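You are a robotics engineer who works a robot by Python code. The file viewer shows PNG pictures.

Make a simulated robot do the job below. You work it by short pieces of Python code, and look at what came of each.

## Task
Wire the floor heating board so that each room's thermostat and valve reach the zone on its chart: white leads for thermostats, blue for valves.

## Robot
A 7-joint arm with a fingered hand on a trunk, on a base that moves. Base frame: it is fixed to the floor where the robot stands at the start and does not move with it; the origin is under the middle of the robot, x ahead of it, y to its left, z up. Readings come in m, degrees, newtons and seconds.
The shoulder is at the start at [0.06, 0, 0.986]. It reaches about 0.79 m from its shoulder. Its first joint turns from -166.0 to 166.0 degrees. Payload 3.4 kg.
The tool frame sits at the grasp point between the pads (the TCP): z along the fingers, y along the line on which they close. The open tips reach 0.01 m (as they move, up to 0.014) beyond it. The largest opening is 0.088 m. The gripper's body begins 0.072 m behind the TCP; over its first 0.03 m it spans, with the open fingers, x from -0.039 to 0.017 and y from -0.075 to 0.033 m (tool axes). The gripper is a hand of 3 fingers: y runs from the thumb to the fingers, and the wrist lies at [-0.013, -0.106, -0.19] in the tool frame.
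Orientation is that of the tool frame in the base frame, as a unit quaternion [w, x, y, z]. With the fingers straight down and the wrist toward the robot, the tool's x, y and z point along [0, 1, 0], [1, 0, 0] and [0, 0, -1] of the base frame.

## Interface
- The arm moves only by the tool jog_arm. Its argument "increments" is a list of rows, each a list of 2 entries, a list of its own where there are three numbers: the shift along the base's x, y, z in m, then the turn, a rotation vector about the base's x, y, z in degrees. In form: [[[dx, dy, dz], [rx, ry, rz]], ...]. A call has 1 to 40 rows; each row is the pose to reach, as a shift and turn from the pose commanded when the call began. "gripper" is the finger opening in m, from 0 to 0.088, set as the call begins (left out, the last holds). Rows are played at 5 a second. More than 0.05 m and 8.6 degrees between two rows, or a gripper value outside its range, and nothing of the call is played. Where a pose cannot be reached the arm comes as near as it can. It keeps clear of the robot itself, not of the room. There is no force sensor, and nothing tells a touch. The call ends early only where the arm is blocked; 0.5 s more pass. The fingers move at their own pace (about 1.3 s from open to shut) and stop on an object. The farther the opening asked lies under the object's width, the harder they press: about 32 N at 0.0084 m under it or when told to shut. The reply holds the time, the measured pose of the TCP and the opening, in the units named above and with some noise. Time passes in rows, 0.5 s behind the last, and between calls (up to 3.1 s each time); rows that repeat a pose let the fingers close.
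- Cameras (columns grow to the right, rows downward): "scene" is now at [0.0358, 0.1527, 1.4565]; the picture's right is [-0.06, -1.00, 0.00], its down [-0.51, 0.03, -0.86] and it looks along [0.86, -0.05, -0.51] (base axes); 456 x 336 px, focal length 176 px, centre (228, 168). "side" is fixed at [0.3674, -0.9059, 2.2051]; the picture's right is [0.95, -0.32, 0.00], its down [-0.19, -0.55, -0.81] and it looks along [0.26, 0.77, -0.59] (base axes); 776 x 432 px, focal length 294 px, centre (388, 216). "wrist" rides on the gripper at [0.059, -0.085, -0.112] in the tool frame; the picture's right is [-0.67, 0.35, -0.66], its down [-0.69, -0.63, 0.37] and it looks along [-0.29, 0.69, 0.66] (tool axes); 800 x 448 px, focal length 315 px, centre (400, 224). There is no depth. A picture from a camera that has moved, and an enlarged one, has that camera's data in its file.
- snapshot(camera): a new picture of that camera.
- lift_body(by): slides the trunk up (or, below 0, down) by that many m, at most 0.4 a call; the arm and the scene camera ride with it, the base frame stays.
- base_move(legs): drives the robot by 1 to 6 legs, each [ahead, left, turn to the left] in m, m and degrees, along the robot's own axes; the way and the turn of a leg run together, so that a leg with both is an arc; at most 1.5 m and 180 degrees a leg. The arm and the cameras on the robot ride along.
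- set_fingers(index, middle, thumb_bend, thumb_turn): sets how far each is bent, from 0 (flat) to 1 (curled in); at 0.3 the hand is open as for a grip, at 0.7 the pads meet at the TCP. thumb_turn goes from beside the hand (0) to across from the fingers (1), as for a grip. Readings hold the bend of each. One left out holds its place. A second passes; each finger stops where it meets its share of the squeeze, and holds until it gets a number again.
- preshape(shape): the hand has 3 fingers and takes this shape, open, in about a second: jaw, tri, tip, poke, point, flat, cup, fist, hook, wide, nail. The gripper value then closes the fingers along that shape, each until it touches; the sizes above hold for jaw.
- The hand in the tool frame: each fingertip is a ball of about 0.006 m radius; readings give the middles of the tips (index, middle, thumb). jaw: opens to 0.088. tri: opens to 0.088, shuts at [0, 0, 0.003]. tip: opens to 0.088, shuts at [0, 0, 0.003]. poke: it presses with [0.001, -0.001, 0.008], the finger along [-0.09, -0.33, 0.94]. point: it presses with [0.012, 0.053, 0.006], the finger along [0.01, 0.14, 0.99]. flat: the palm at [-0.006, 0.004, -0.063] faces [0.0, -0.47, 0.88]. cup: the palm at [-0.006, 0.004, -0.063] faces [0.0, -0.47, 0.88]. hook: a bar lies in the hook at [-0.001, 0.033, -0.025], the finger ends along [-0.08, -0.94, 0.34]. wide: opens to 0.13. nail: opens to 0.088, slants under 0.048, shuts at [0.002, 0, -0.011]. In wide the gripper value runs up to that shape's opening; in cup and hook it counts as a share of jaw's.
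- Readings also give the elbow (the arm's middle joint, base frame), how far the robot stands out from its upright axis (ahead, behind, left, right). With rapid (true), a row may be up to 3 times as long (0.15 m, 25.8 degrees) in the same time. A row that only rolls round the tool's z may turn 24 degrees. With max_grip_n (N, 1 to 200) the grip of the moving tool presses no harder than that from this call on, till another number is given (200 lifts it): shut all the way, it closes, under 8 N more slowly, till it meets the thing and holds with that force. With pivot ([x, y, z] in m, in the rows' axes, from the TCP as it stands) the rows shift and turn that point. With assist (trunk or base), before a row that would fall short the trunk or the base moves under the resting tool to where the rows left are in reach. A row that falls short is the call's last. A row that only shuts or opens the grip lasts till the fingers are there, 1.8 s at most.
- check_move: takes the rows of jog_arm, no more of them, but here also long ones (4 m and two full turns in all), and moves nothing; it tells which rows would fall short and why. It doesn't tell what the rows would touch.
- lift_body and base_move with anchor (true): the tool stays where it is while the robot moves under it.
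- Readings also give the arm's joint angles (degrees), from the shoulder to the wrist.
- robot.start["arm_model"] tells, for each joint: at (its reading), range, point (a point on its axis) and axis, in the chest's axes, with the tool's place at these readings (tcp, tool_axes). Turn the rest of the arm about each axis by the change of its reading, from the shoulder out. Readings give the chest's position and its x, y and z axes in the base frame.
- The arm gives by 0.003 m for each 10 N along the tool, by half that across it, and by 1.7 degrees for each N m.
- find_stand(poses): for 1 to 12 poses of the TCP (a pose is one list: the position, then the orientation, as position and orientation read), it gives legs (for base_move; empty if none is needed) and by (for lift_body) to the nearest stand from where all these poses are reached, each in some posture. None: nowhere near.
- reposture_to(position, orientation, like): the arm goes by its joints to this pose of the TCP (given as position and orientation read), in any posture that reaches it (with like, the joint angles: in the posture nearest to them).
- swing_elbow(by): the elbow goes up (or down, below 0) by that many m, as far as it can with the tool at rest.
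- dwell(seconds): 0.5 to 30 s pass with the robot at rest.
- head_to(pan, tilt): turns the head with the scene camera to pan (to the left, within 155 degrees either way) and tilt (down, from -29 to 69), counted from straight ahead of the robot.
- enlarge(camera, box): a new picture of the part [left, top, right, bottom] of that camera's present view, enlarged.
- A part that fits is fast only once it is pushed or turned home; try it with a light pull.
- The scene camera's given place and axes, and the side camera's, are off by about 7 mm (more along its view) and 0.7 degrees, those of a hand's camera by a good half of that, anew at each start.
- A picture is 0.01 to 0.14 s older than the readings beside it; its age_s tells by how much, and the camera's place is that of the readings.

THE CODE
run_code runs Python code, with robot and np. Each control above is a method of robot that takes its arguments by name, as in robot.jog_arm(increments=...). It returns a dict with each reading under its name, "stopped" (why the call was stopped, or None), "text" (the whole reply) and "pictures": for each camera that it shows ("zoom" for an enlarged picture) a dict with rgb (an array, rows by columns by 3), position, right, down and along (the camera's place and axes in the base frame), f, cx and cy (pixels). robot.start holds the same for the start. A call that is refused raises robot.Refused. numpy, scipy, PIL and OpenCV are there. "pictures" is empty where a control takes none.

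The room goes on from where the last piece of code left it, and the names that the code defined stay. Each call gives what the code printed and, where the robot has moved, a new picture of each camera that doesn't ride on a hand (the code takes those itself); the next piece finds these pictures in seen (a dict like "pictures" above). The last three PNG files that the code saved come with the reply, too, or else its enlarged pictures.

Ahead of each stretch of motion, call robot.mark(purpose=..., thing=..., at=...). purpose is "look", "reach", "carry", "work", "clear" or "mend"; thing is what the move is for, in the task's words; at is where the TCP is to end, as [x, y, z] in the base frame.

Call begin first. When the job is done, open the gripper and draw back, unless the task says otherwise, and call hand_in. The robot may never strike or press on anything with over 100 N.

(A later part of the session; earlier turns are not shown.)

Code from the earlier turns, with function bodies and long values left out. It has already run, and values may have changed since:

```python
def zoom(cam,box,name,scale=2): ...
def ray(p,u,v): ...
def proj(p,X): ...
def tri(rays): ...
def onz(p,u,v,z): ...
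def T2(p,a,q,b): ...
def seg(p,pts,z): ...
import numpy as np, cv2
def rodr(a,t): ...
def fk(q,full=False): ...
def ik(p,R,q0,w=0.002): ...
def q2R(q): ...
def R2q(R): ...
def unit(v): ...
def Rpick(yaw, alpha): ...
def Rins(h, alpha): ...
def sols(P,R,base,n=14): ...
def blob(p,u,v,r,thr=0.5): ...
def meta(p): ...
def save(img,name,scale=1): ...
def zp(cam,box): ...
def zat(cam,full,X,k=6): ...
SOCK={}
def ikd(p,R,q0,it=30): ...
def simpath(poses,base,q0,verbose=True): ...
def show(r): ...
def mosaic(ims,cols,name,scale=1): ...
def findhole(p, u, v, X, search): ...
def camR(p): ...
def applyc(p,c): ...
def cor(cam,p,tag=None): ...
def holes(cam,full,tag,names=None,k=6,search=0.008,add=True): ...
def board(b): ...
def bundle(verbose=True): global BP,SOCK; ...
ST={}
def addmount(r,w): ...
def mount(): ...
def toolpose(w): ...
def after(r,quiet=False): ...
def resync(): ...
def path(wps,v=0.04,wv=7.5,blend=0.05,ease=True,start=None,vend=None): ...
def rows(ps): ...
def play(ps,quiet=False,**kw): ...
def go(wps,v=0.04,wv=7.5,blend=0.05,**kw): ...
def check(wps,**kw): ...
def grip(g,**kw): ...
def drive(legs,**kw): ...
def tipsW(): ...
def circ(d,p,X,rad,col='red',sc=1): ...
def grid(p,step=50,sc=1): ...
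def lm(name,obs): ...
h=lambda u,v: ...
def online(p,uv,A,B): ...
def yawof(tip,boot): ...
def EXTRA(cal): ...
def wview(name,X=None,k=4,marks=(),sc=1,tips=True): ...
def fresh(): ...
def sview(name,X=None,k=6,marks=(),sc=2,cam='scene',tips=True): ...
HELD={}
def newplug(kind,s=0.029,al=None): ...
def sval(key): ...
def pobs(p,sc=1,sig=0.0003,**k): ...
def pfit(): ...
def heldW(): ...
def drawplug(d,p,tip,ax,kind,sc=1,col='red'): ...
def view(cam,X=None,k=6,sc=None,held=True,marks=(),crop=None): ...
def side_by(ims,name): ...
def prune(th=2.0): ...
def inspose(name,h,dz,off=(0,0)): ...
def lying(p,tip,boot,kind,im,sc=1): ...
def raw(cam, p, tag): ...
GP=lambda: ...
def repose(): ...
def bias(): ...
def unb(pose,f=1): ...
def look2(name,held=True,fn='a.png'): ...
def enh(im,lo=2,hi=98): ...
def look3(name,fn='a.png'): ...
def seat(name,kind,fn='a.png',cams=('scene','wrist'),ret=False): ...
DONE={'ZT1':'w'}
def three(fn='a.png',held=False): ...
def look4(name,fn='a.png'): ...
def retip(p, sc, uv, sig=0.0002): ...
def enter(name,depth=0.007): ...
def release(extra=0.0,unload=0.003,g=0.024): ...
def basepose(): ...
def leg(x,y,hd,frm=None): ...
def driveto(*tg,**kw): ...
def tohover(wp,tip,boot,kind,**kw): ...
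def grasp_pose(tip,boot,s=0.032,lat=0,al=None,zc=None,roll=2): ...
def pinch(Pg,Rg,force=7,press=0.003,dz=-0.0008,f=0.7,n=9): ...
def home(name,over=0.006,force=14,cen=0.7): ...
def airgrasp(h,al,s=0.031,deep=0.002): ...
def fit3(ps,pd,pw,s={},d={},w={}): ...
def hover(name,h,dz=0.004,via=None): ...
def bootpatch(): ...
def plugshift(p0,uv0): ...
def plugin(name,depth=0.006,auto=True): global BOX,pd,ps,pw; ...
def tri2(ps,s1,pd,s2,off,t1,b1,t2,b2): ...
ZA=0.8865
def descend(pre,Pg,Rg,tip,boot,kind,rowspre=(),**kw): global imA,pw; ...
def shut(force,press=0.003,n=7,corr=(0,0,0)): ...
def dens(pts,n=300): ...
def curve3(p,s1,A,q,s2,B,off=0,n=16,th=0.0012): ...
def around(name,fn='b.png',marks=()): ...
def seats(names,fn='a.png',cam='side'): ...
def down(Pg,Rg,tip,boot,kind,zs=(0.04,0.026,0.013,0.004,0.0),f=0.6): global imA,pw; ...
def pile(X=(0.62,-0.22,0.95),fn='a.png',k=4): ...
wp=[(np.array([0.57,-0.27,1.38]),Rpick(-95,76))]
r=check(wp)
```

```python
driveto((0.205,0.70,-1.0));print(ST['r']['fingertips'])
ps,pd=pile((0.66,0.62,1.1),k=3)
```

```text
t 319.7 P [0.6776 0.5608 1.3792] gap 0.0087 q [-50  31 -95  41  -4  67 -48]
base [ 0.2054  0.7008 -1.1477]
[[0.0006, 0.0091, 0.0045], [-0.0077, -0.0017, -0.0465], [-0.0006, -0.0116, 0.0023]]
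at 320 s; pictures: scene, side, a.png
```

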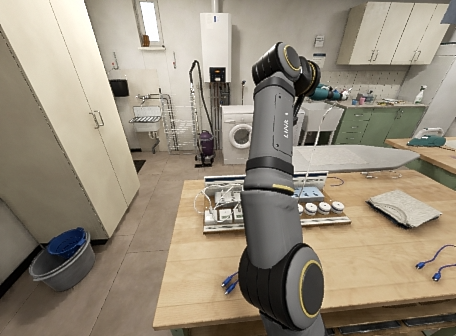

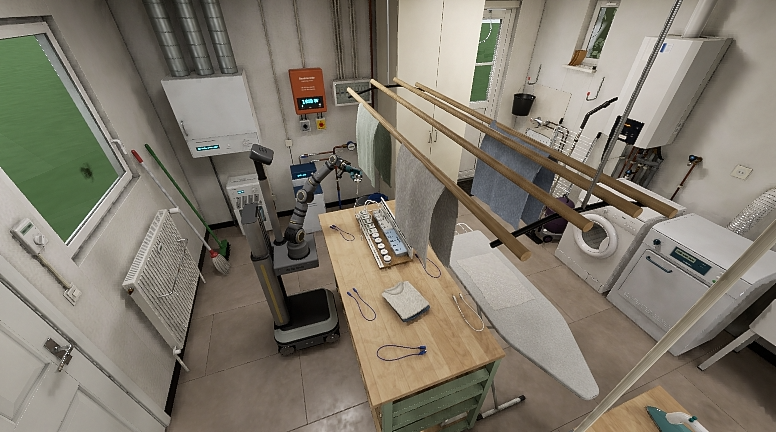

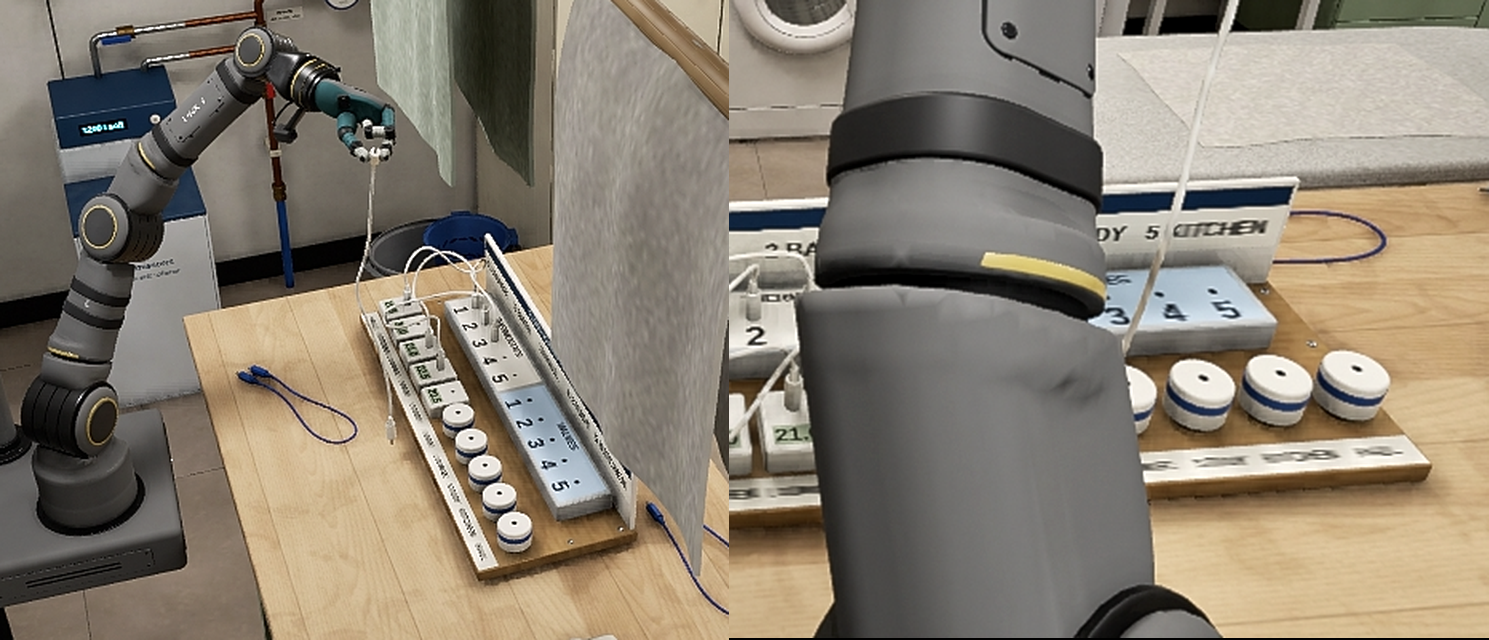

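```python
newplug('w',0.031,36)
P1,R1=inspose('ZT4',60,0.03)
wp=[(np.array([0.58,0.465,1.355]),Rpick(-95,75)),(np.array([0.585,0.48,1.30]),Rpick(-95,68)),(np.array([0.65,0.57,1.21]),Rpick(-100,38)),(np.array([0.76,0.65,1.12]),Rpick(-112,-12)),(P1+[-0.025,-0.008,0.04],R1),(P1,R1)]
r=check(wp)
if 'every row' in r['text']:
    go(wp,v=0.03,wv=7,blend=0.03);print(ST['r']['fingertips']);ps,pd,pw=three(held=True)
```

```text
every row is in reach
fingertips at the last pose, as now bent (base frame): [[0.889, 0.694, 0.991], [0.857, 0.66, 1.015], [0.87, 0.704, 0.991]]
t 329.0 P [0.8805 0.6939 0.9902] gap 0.0078 q [-21  37 -45  86  98  42 -25] | off mm [-0.6 -0.9 -3.2] deg [-0.1  0.2  0.2]
[[0.0012, 0.009, 0.0026], [-0.0069, -0.0023, -0.0477], [0.0002, -0.0121, 0.0026]]
at 329 s; pictures: scene, side, a.png
```

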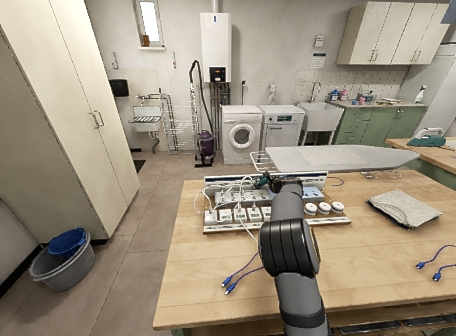

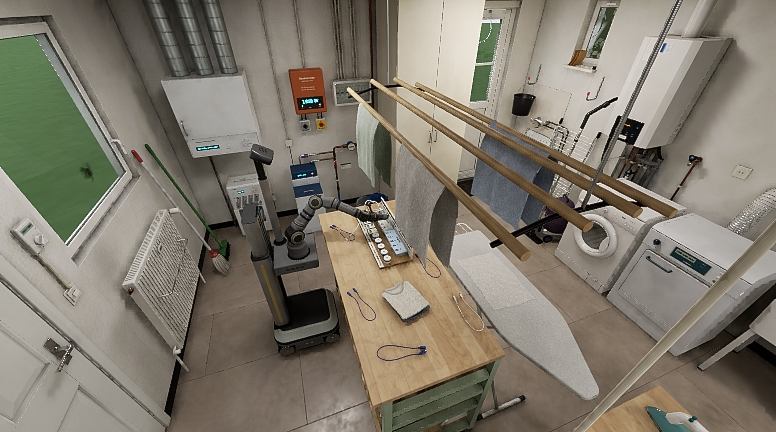

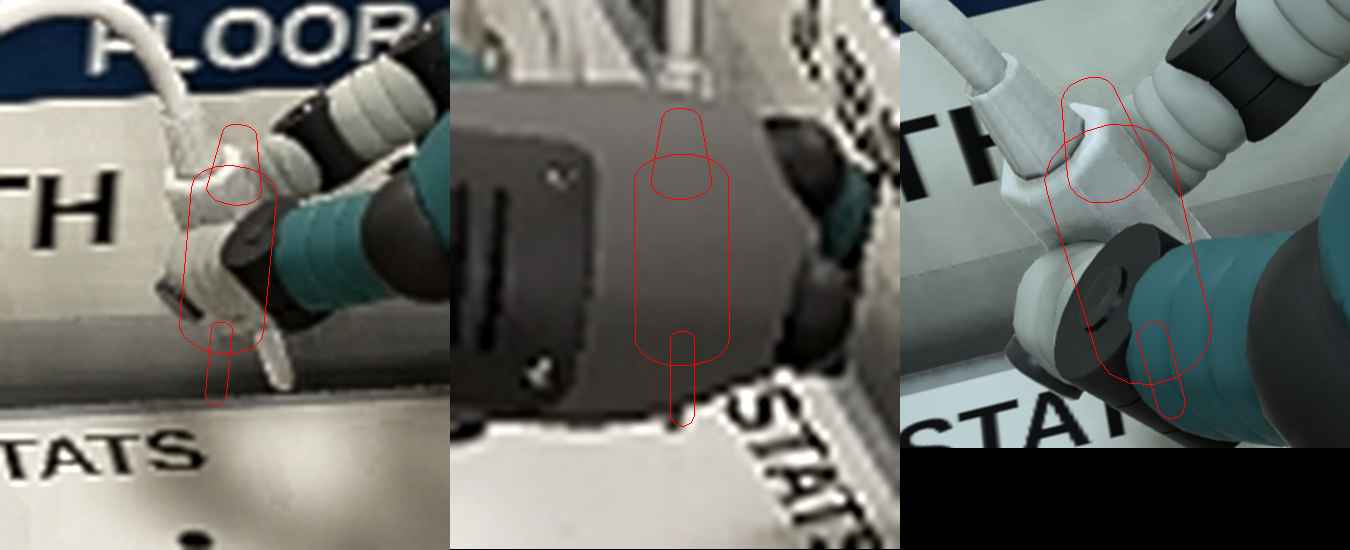

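```python
newplug('w',0.030,10)
fit3(ps,pd,pw,dict(tip=(285,388),boot=(176,112)),{},dict(boot=(92,72),rear=(143,155)))
print(HELD['d'],np.degrees(np.arcsin(HELD['d'][2])))
ps,pd,pw=three(held=True)
_=pile((0.75,0.68,0.93),'b.png',k=5)
```

```text
tip(tool) mm [-26.3  -0.8   9.7] sd [0.3 0.8 0.6] side 1.8 pitch -2.3 deg s 28.0 res [-0.1  0.2  0.1 -0.2 -0.8  1.   1.  -1.  -0.2 -0.6 -0.7  0.4 -0.2]
(array([0.8759, 0.6876, 0.9632]), array([-0.1754, -0.366 , -0.9139]))
[-0.9767  0.0319  0.2121] 12.242967028527753
at 329 s; pictures: a.png, b.png
```

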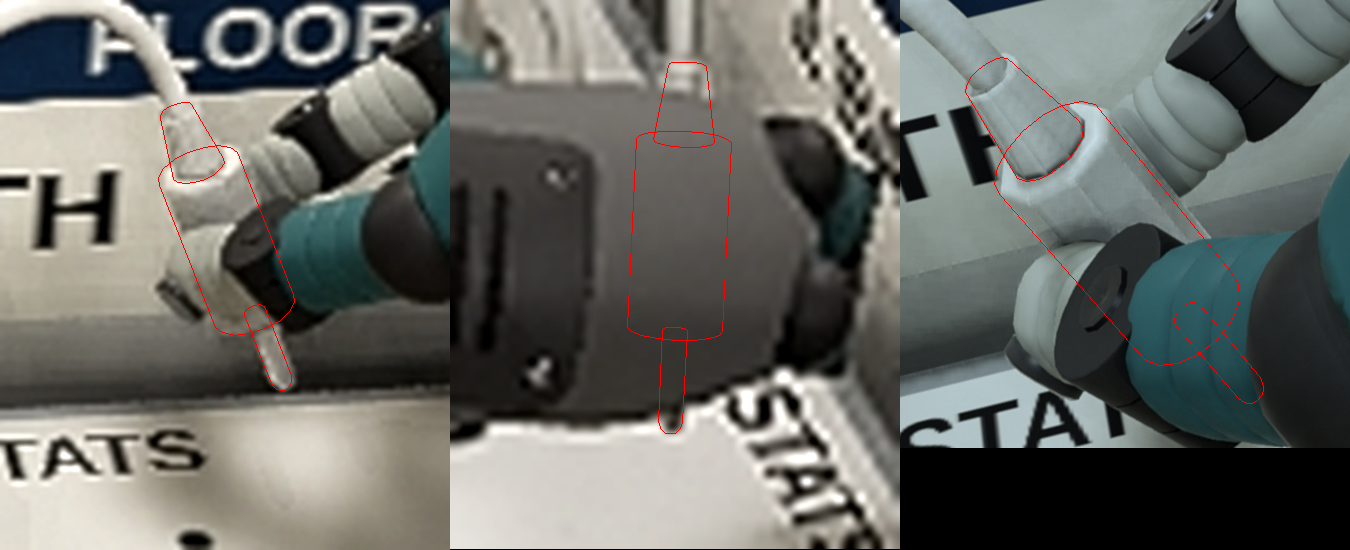

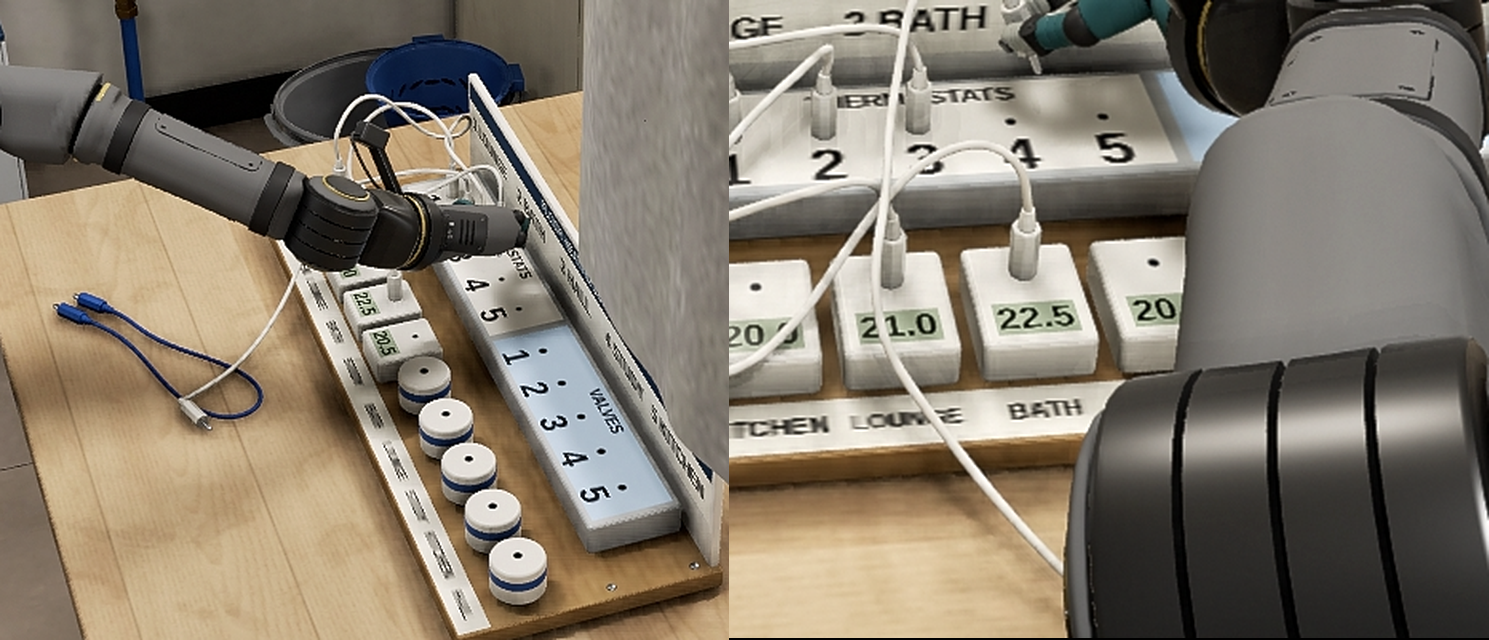

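```python
def Gtool():
    ft=np.array(ST['r']['fingertips']);m=(ft[0]+ft[2])/2;return HELD['tip']+HELD['d']*((m-HELD['tip'])@HELD['d'])
def alrel(): return np.degrees(np.arctan2(HELD['d'][2],-HELD['d'][0]))
def hinged(al):
    G=Gtool();Q=rodr([0,1,0],np.radians(al-alrel()));d=Q@HELD['d']
    if abs(np.degrees(np.arctan2(d[2],-d[0]))-al)>0.5: Q=Q.T;d=Q@HELD['d']
    return G+Q@(HELD['tip']-G),d
def tiltpose(name,h,alh,al,dz):
    # hand pitched as for a vertical plug at alh; the plug itself at al in the pinch
    t1,d1=hinged(alh);R=Rins(h,alh);d=R@d1;dn=np.array([0,0,-1.]);c=np.cross(d,dn)
    if np.linalg.norm(c)>1e-6: R=rodr(unit(c),np.arccos(np.clip(d@dn,-1,1)))@R
    t2,d2=hinged(al);return SOCK[name]+[0,0,dz]-R@t2,R
print(Gtool(),alrel())
P1,R1=tiltpose('ZT4',60,25,alrel(),0.004)
dp,dR=bias();b_=np.array([dp[0]*.8,dp[1]*.8,-0.001])
wp=[(P1-b_+[0,0,0.012],R1),(P1-b_,R1)]
r=check(wp)
if 'every row' in r['text']:
    go(wp,v=0.012,wv=4,blend=0.01);print(ST['r']['fingertips']);ps,pd,pw=look4('ZT4');_=around('ZT4')
```

```text
[ 0.001  -0.0017  0.0038] 12.249313772534036
every row is in reach
fingertips at the last pose, as now bent (base frame): [[0.893, 0.698, 0.962], [0.859, 0.661, 0.977], [0.874, 0.708, 0.962]]
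t 330.7 P [0.8841 0.6999 0.9611] gap 0.0081 q [-16  40 -38  90 117  47 -37] | off mm [-0.4  0.2 -2.3] deg [ 0.  -0.   0.1]
[[0.0012, 0.009, 0.0026], [-0.0069, -0.0023, -0.0477], [0.0003, -0.0115, 0.0012]]
tip-hole mm [0.1 0.9 2.7] axis [-0.1088 -0.1914 -0.9755]
at 331 s; pictures: scene, side, a.png, b.png
```

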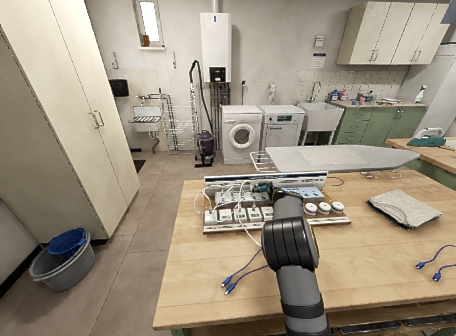

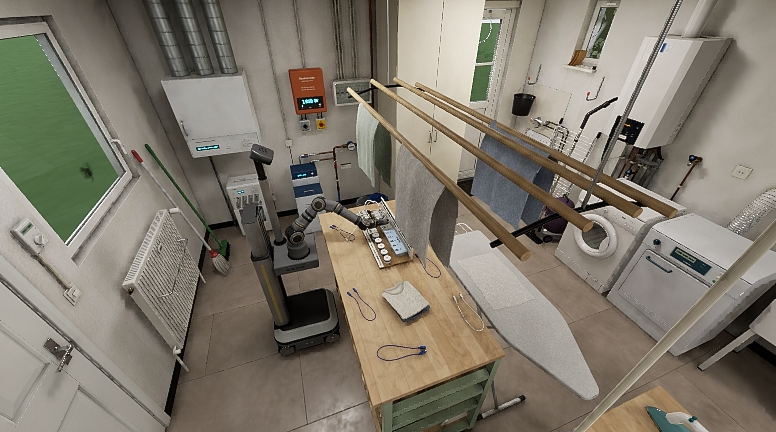

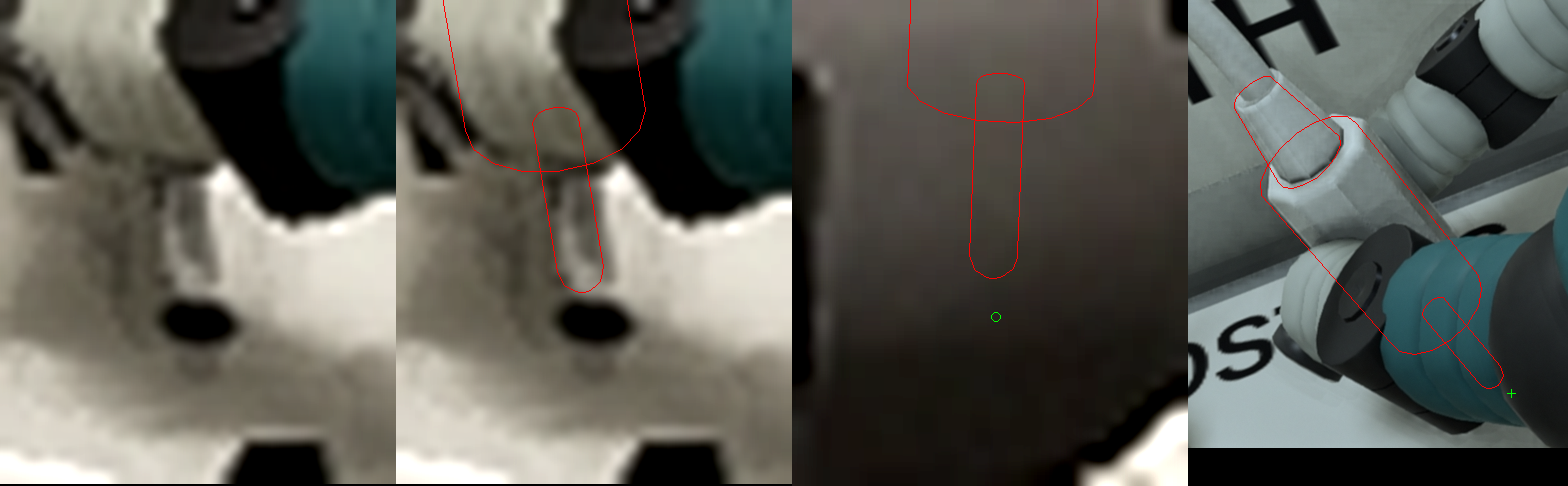

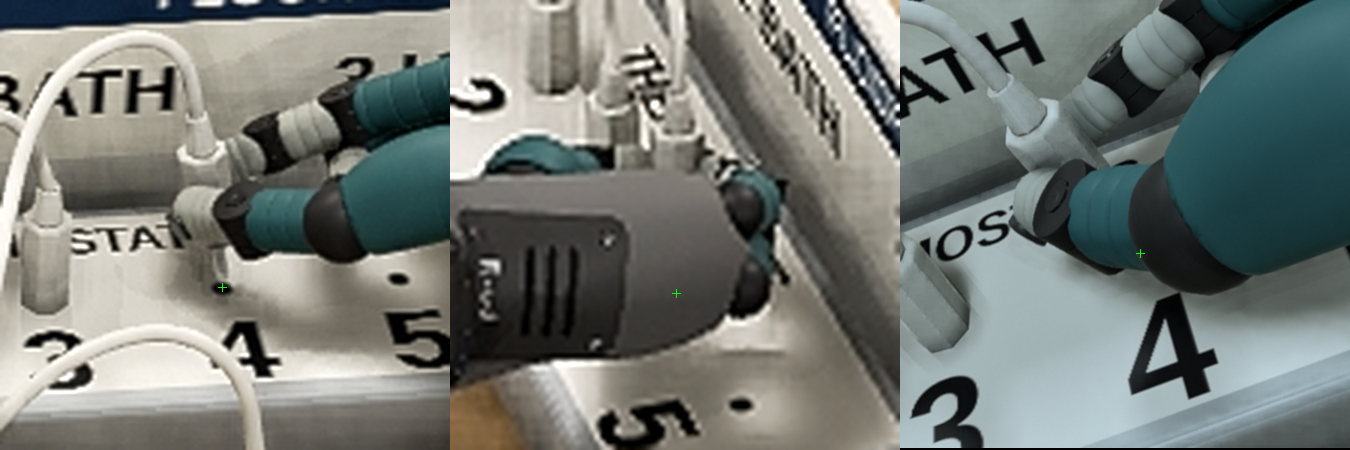

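```python
retip(ps,11,(197,294));a0=alrel();print(a0,np.round((heldW()[0]-SOCK['ZT4'])*1e3,1))
b_=ST['P']-ST['cP'];b_[2]=-0.001
seq=[(25,a0,0.002),(25,a0,0.0),(25,a0,-0.002),(25,a0,-0.0035),(25,a0+4,-0.004),(25,a0+8,-0.0045),(26,25,-0.005),(29,29,-0.006),(32,32,-0.0065),(35,35,-0.007)]
ps_=[]
for alh,al_,dz in seq:
    P_,R_=tiltpose('ZT4',60,alh,al_,dz);ps_.append((P_-b_,R_))
robot.mark(purpose='work',thing='white lead',at=(ps_[-1][0]-[0,0,0.007]).tolist())
r=robot.check_move(increments=rows(ps_));print(r['text'][:100])
play(ps_[:4]);print(ST['r']['fingertips'],np.round((heldW()[0]-SOCK['ZT4'])*1e3,1));ps,pd,pw=look4('ZT4')
```

```text
retip [-0.4 -0.6 -0.3]
12.249313772534036 [-0.3  0.4  2.4]
every row is in reach
fingertips at the last pose, as now bent (base frame): [[0.89, 0.692, 0.952], 
t 332.4 P [0.883  0.7001 0.9565] gap 0.0091 q [-16  41 -38  90 118  47 -38] | off mm [-1.9  0.7  0.3] deg [ 0.1 -0.2  0. ]
[[0.0012, 0.009, 0.0026], [-0.0069, -0.0016, -0.047], [-0.0013, -0.0112, 0.0025]] [-1.4  0.5 -2.2]
tip-hole mm [-1.4  0.5 -2.2] axis [-0.1066 -0.1896 -0.9761]
at 332 s; pictures: scene, side, a.png
```

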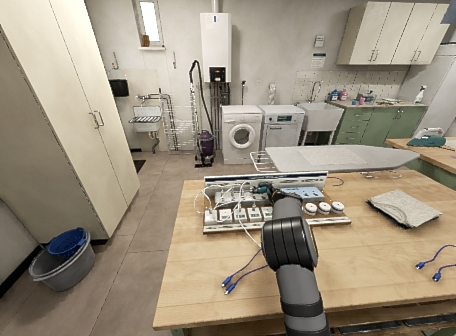

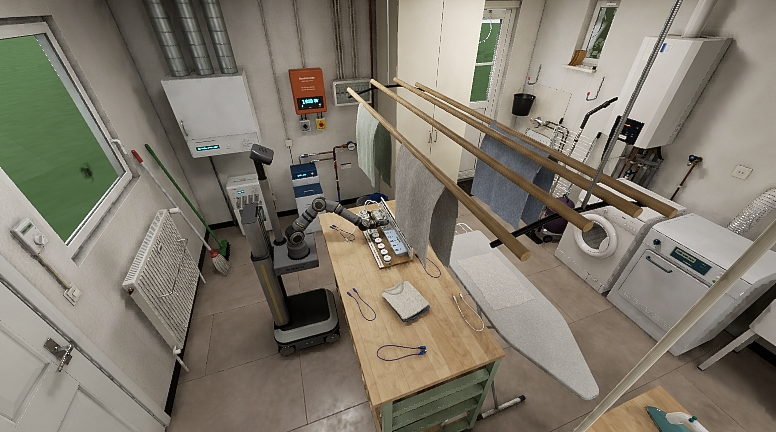

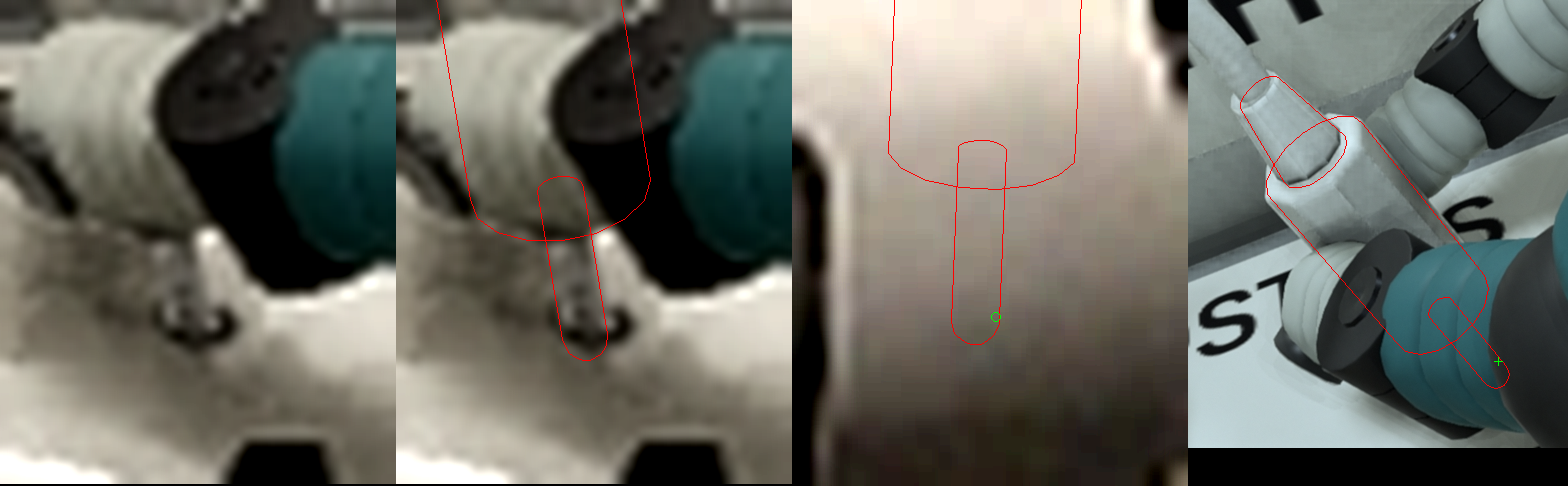

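```python
play([(P_+[0.0008,-0.0004,-0.0008],R_) for P_,R_ in ps_[4:]]);HELD['tip'],HELD['d']=hinged(35)
print(ST['r']['fingertips']);ps,pd,pw=look4('ZT4')
```

```text
t 334.0 P [0.8819 0.6937 0.9515] gap 0.0082 q [-19  40 -41  88 105  42 -31] | off mm [-0.7  0.  -1.6] deg [ 0.1 -0.1 -0. ]
[[0.0011, 0.0078, 0.0037], [-0.0074, -0.0016, -0.0485], [-0.0013, -0.0112, 0.0025]]
tip-hole mm [ 0.4 -0.9 -8.3] axis [ 0.0021  0.0009 -1.    ]
at 334 s; pictures: scene, side, a.png
```

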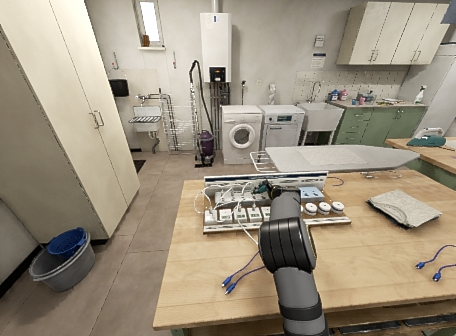

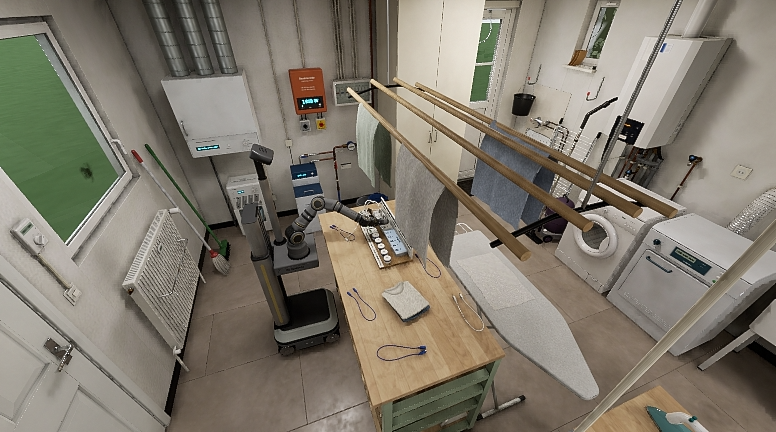

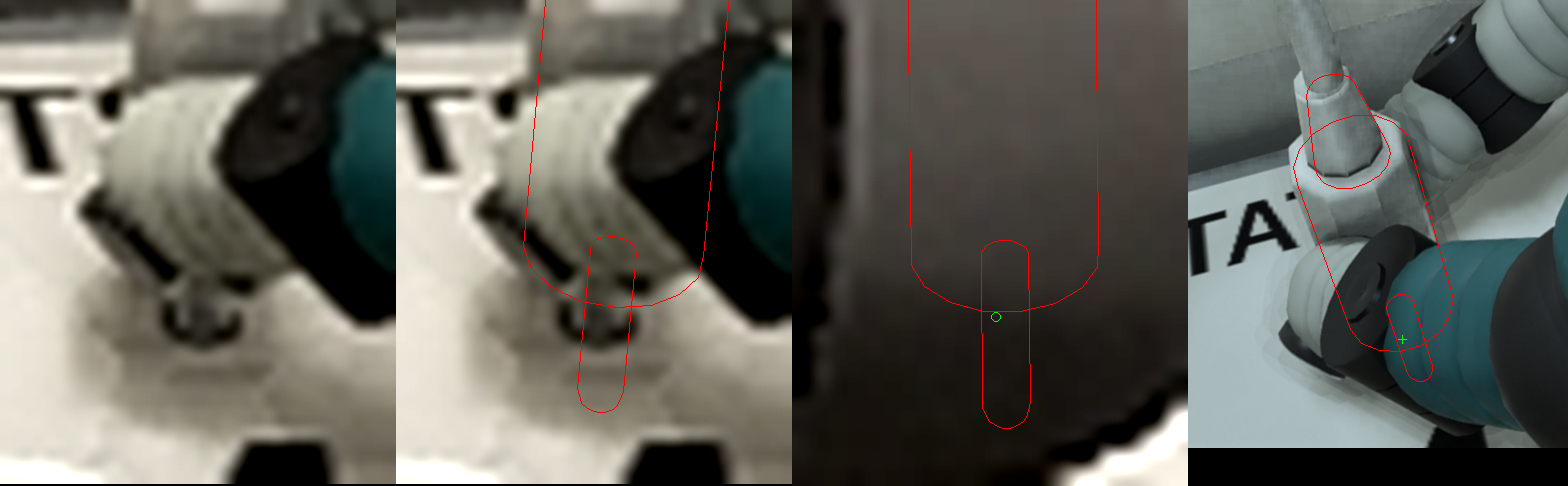

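```python
home('ZT4',over=0.007);DONE['ZT4']='w';seat('ZT4','w',cams=('scene','side','wrist'))
pd,c=view('side',np.array([0.60,0.64,0.886]),crop=(100,80),sc=8,held=False);c=enh(c,1,99.5);c.save('b.png')
```

```text
t 335.8 P [0.8811 0.6923 0.9424] gap 0.0072 q [-18  41 -40  88 107  42 -33] | off mm [-1.2 -2.   1.9] deg [ 0.1 -0.2 -0.1]
[[0.004, 0.0082, 0.0037], [-0.0074, -0.0016, -0.0485], [0.0014, -0.011, 0.0024]] [ -0.3  -2.2 -17.5]
at 336 s; pictures: scene, side, a.png, b.png
```

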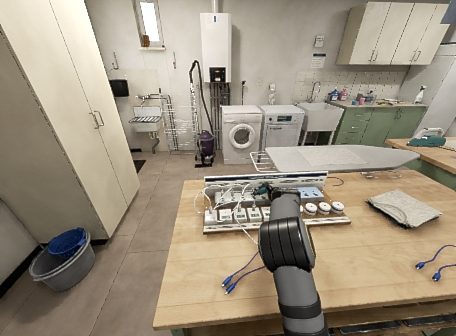

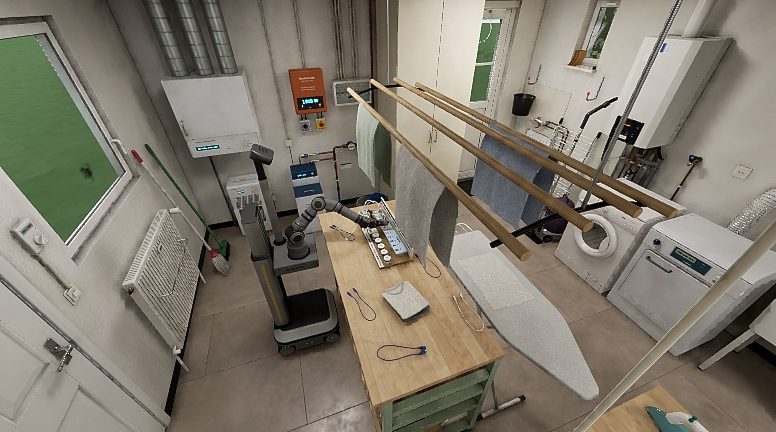

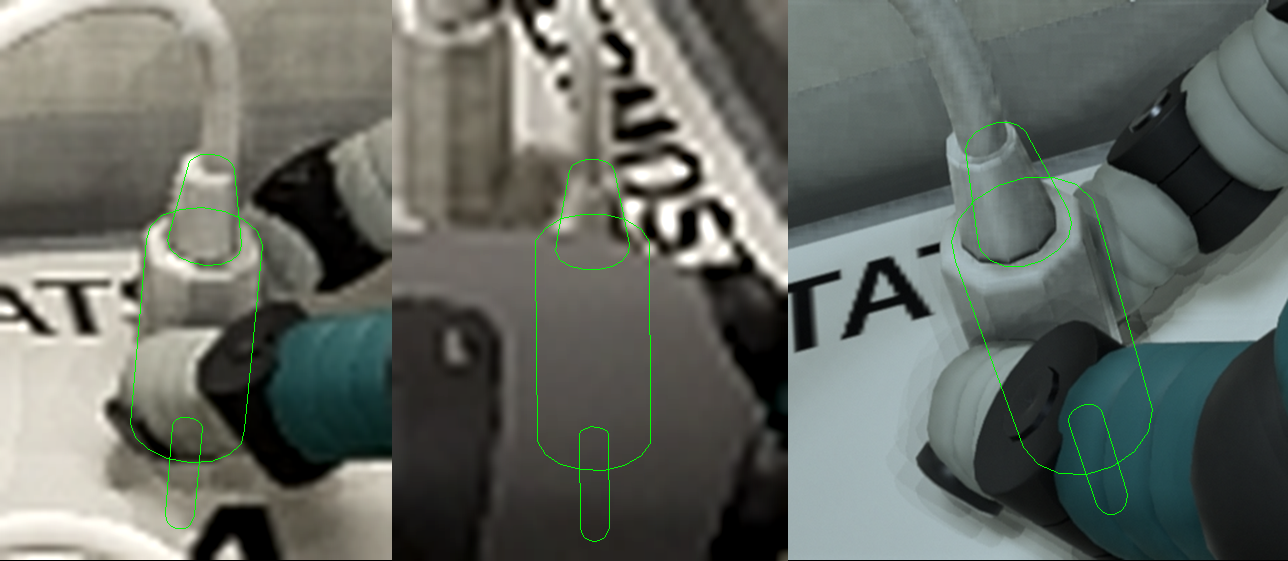

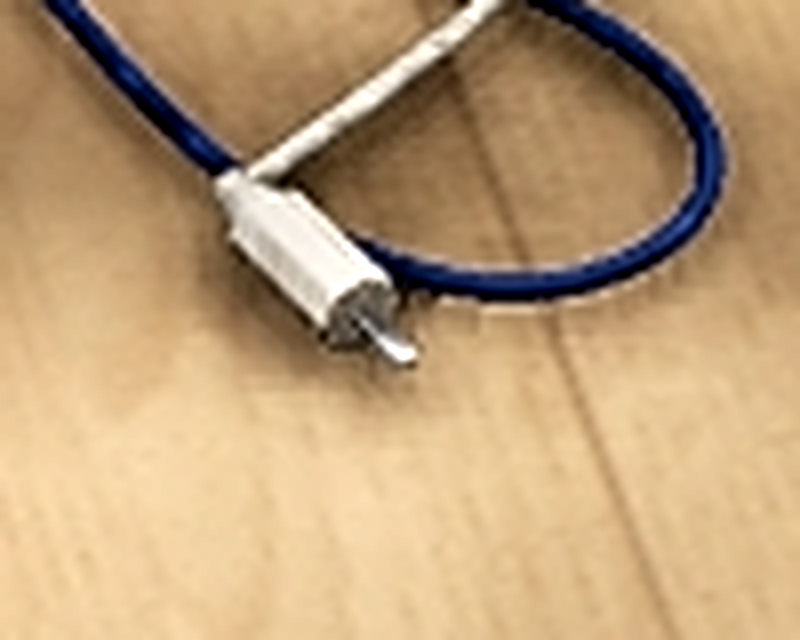

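```python
tip=onz(pd,415/8,360/8,ZA);boot=onz(pd,229/8,179/8,ZA);print(tip,boot,yawof(tip,boot),np.linalg.norm(tip-boot))
for uv in [(130,85),(215,160),(360,245),(420,275),(520,285),(640,255),(710,170)]: print(onz(pd,uv[0]/8,uv[1]/8,0.883))
Pg,Rg=grasp_pose(tip,boot,0.031,al=44)
pre,back=release(unload=0.005)
mid=((back[0]+Pg)/2*[1,1,0]+[0,-0.03,1.04],Rpick(-95,5))
wp=[back,(back[0]+[-0.04,-0.03,0.045],back[1]),mid,(Pg+[0,0,0.09],Rg),(Pg+[0,0,0.05],Rg)]
r=check(wp)
```

```text
[0.5995 0.6314 0.8865] [0.5828 0.6791 0.8865] -70.63214145890097 0.05054688347906996
[0.5741 0.7089 0.883 ]
[0.5823 0.6882 0.883 ]
[0.5981 0.6628 0.883 ]
[0.6049 0.6535 0.883 ]
[0.618  0.6468 0.883 ]
[0.6358 0.6477 0.883 ]
[0.6497 0.663  0.883 ]
would fall short: row 18, 19 (row 18: joint 4 at its end (1 is at the shoulder); short by 0.017 m and 2.0 degrees; the last pose is in reach with the trunk moved by -0.05 m; with assist the robot looks for a place from which the rows are in reach)
fingertips at the last pose, as now bent (base frame): [[0.596, 0.664, 0.936], [0.576, 0.689, 0.979], [0.578, 0.659, 0.935]]
at 336 s; pictures: scene, side
```

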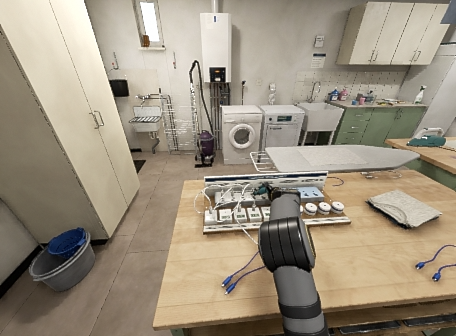

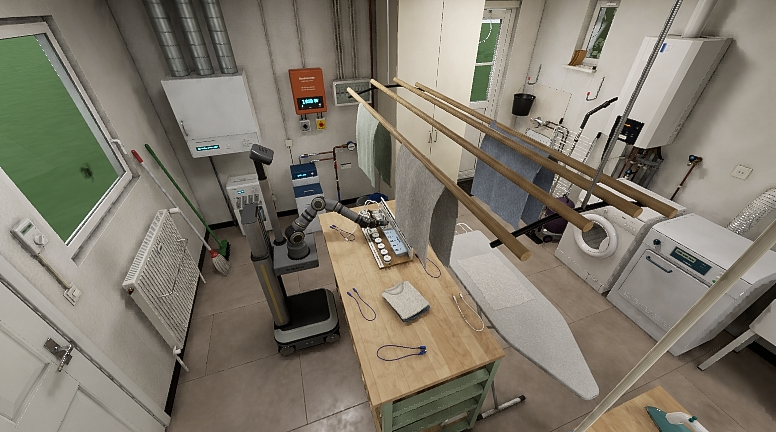

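```python
Rs=rodr(np.array([np.cos(np.radians(-120)),np.sin(np.radians(-120)),0]),np.radians(-8))@Rpick(-120,42)
print('index side lower?',Rs[2,1])
if Rs[2,1]>0: Rs=rodr(np.array([np.cos(np.radians(-120)),np.sin(np.radians(-120)),0]),np.radians(8))@Rpick(-120,42)
I0=np.array([0.6085,0.6365,0.888]);it=np.array([0.0,0.0185,0.003])
Ps=I0-Rs@it
mid=((back[0]+Ps)/2*[1,1,0]+[0,-0.03,1.04],Rpick(-115,0))
wp=[back,(back[0]+[-0.04,-0.03,0.045],back[1]),mid,(Ps+[0,0,0.07],Rs),(Ps+[0,0,0.035],Rs)]
r=check(wp+[(Ps,Rs),(Ps+[-0.045,0,0],Rs)])
if 'every row' in r['text']:
    HELD.clear();robot.mark(purpose='reach',thing='white lead',at=Ps.tolist())
    play(pre+path(wp,start=pre[-1],blend=0.03),gripper=0.026);print(ST['r']['fingertips'])
    ims=seat('ZT4','w',cams=('side',),ret=True)
    pw,b=view('wrist',(tip+boot)/2+[0,0,0.008],k=2.5,marks=[I0]);lying(pw,tip,boot,'w',b)
    _,a=view('scene',(tip+boot)/2,crop=(130,150),sc=3.7,held=False,marks=[I0])
    side_by(ims+[b,a],'a.png')
```

```text
index side lower? -0.1391731009600654
every row is in reach
fingertips at the last pose, as now bent (base frame): [[0.554, 0.643, 0.888], [0.565, 0.669, 0.933], [0.538, 0.653, 0.891]]
t 340.5 P [0.5918 0.6483 0.9281] gap 0.0253 q [-93  52 -96 121   8  51   8] | off mm [-2.1  1.1  0.3] deg [0.1 0.  0.1]
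[[-0.0002, 0.0196, 0.004], [-0.0065, -0.004, -0.0404], [0.0007, -0.0196, 0.0032]]
at 340 s; pictures: scene, side, a.png
```

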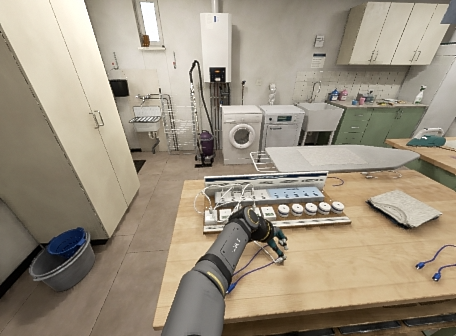

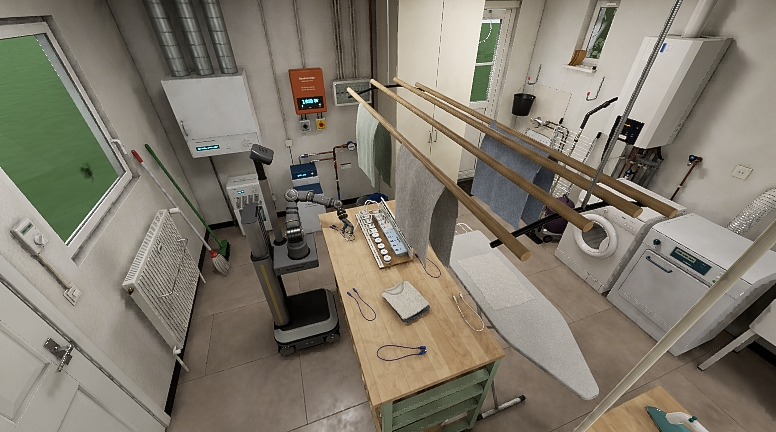

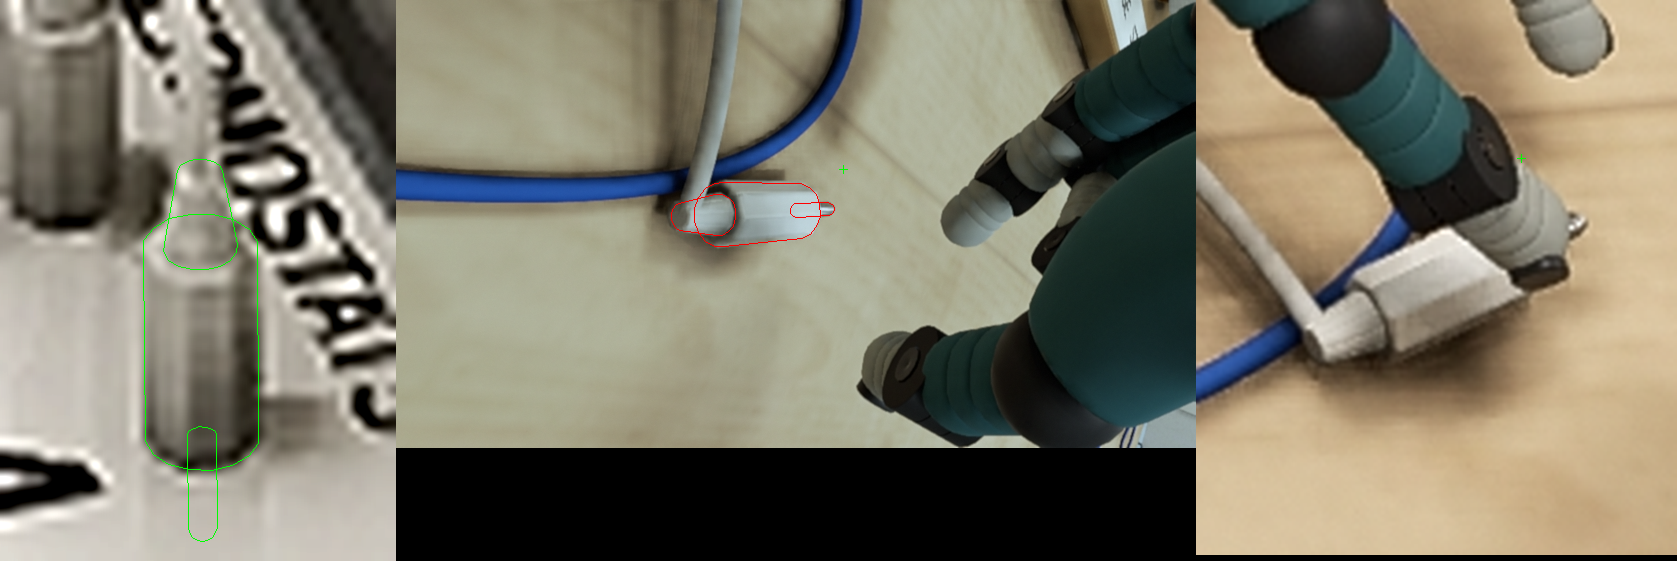

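```python
it=np.array(ST['r']['fingertips'][0]);b_=(ST['P']-ST['cP'])*0.7;b_[2]=0.001
ang=np.radians([-59,-70,-84,-98,-110]);pts=[I0+[0,0,0.024],I0+[0,0,0.010],I0+[0,0,0.001]]
pts+=[np.array([boot[0]+0.046*np.cos(a),boot[1]+0.046*np.sin(a),0.888]) for a in ang[1:]]
pts+=[pts[-1]+[0.003,0,0.008]]
ps_=[(p_-Rs@it-b_,Rs) for p_ in pts]
t1=boot+0.05*np.array([np.cos(np.radians(-120)),np.sin(np.radians(-120)),0])
Pg,Rg=grasp_pose(t1,boot,0.031,al=44)
ps_+=path([(Pg+[0,0,0.035],Rg)],start=ps_[-1],v=0.02)
robot.mark(purpose='work',thing='white lead',at=ps_[-3][0].tolist())
play(ps_)
pw,b=view('wrist',(t1+boot)/2+[0,0,0.008],k=3);lying(pw,t1,boot,'w',b)
pd,c=view('side',(t1+boot)/2,crop=(70,56),sc=8,held=False);c=enh(c,1,99.5)
side_by([b,c],'a.png')
```

```text
t 343.3 P [0.5743 0.6655 0.9223] gap 0.0254 q [-104   62  -98  128    8   48   17] | off mm [-0.7  1.7 -1.6] deg [ 0.2  0.1 -0. ]
at 343 s; pictures: scene, side, a.png
```

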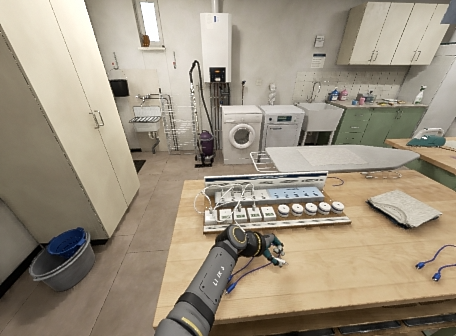

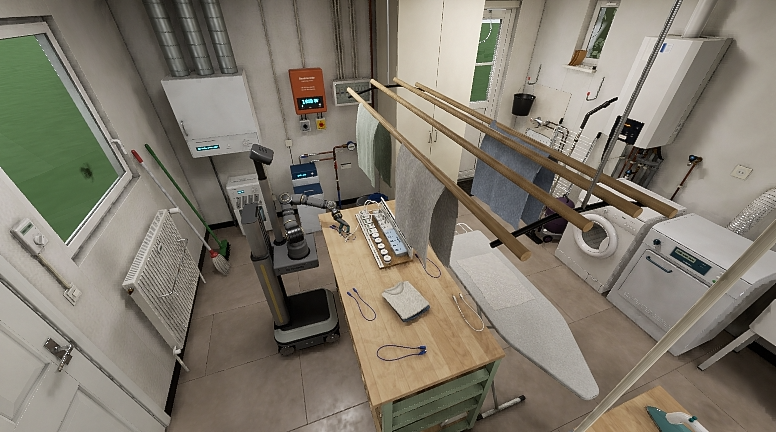

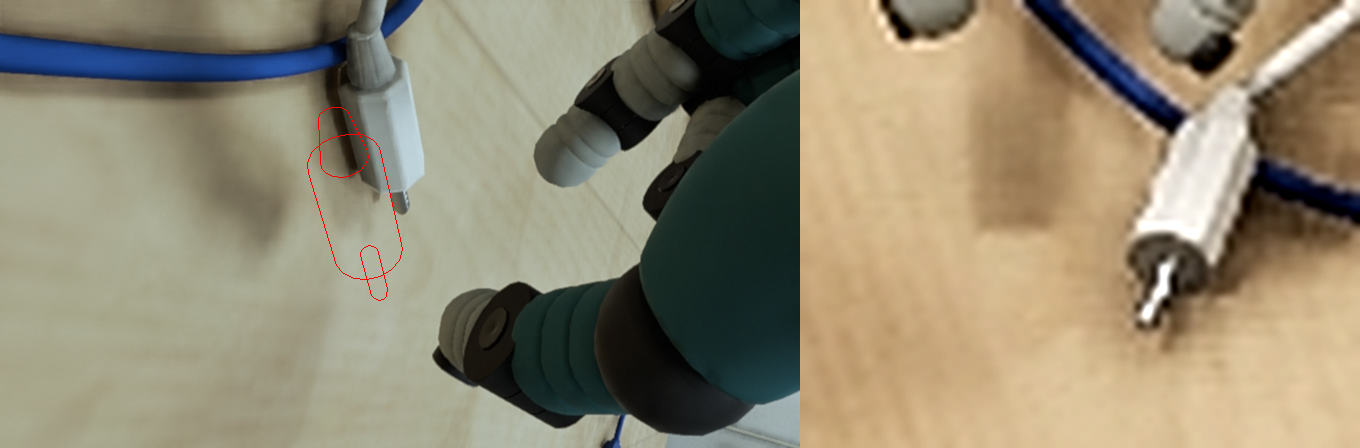

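```python
tip,boot=tri2(pw,1,pd,8,800,(403,213),(366,33),(1146,321),(1240,97))
d_=unit((tip-boot)*[1,1,0]);y_=np.cross([0,0,1],d_)
for uv in [(1040,15),(1110,75),(1170,118),(1265,170),(1310,192),(1355,207)]:
    X=onz(pd,(uv[0]-800)/8,uv[1]/8,0.883);print(X,'s %.1f lat %.1f'%(-(X-tip)@d_*1e3,(X-tip)@y_*1e3))
```

```text
[0.5745 0.6353 0.8855] [0.5975 0.6782 0.8869] len 0.0486 yaw -118.2 err 0.2 0.2
[0.5741 0.7105 0.883 ] s 66.0 lat -35.8
[0.581  0.6937 0.883 ] s 54.5 lat -21.8
[0.5873 0.6813 0.883 ] s 46.6 lat -10.5
[0.5979 0.6654 0.883 ] s 37.6 lat 6.4
[0.603  0.6585 0.883 ] s 33.9 lat 14.1
[0.6084 0.6532 0.883 ] s 31.7 lat 21.4
at 343 s; pictures: none, as the robot has not moved
```

```python
tip[2]=boot[2]=ZA
Pg,Rg=grasp_pose(tip,boot,0.031,al=44)
b_=(ST['P']-ST['cP'])*0.6;b_[2]=0.0012
pts=[(0.006,0.028),(0.012,0.017),(0.013,0.007),(0.013,0.0005),(0.008,0),(0.002,0),(-0.004,0),(-0.005,0),(-0.001,0),(0,0)]
robot.mark(purpose='reach',thing='white lead',at=Pg.tolist())
ps_=[(Pg-b_+d_*a+[0,0,z],Rg) for a,z in pts]
r=robot.check_move(increments=rows(ps_));print(r['text'][:150])
play(ps_,gripper=0.023);e=ST['P']-Pg;print(np.round(tipsW()[0],4),np.round(tipsW()[2],4),'err',np.round(e*1e3,1))
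pw,imA=view('wrist',GP(),k=5,crop=(450,448),held=False);lying(pw,tip,boot,'w',imA)
pd,c=view('side',(tip+boot)/2,crop=(70,56),sc=8,held=False);c=enh(c,1,99.5);side_by([imA,c],'a.png')
```

```text
every row is in reach
fingertips at the last pose, as now bent (base frame): [[0.606, 0.652, 0.885], [0.596, 0.686, 0.921], [0.571, 0.671, 0.884]]
t 345.8 P [0.591  0.6643 0.8888] gap 0.0227 q [-99  63 -90 128  10  42  20] | off mm [-0.2  1.4  1.1] deg [-0.1  0.3 -0. ]
[0.6056 0.6538 0.8868] [0.5748 0.671  0.8884] err [ 0.2  0.4 -0.1]
at 346 s; pictures: scene, side, a.png
```

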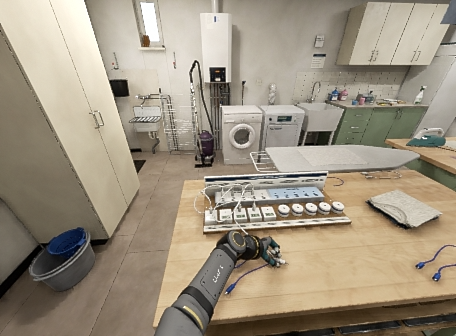

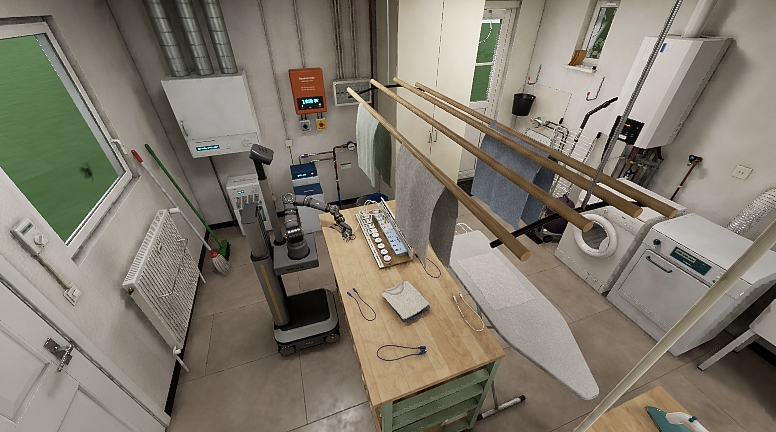

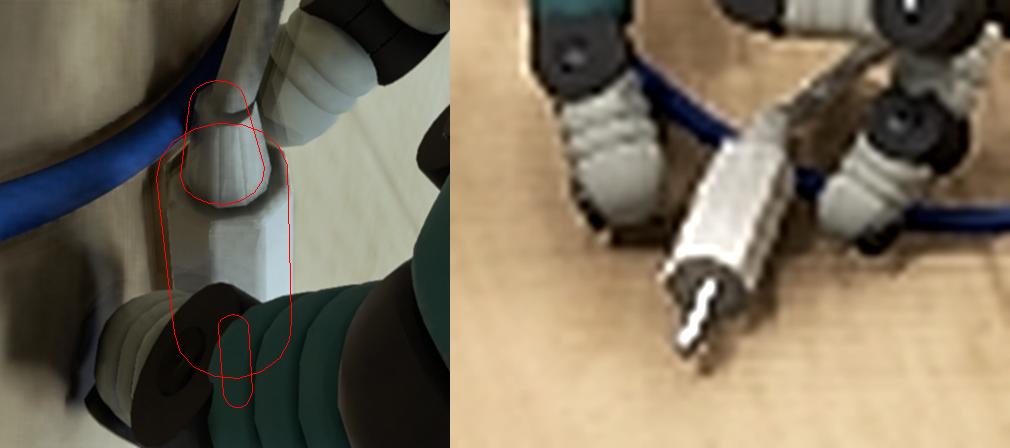

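```python
print(shut(9));_=around('T5')
```

```text
t 347.8 P [0.5907 0.6639 0.8889] gap 0.0050 q [-99  63 -90 128  10  42  20] | off mm [-0.6  1.   4.2] deg [-0.5 -0.2 -0.1]
[[-0.0006, 0.0093, 0.0047], [-0.0078, -0.0023, -0.0468], [-0.0008, -0.0104, 0.002]] [0.5972 0.6562 0.8863] [0.5806 0.6671 0.8876] gap 0.0199
True
at 348 s; pictures: scene, side, a.png, b.png
```

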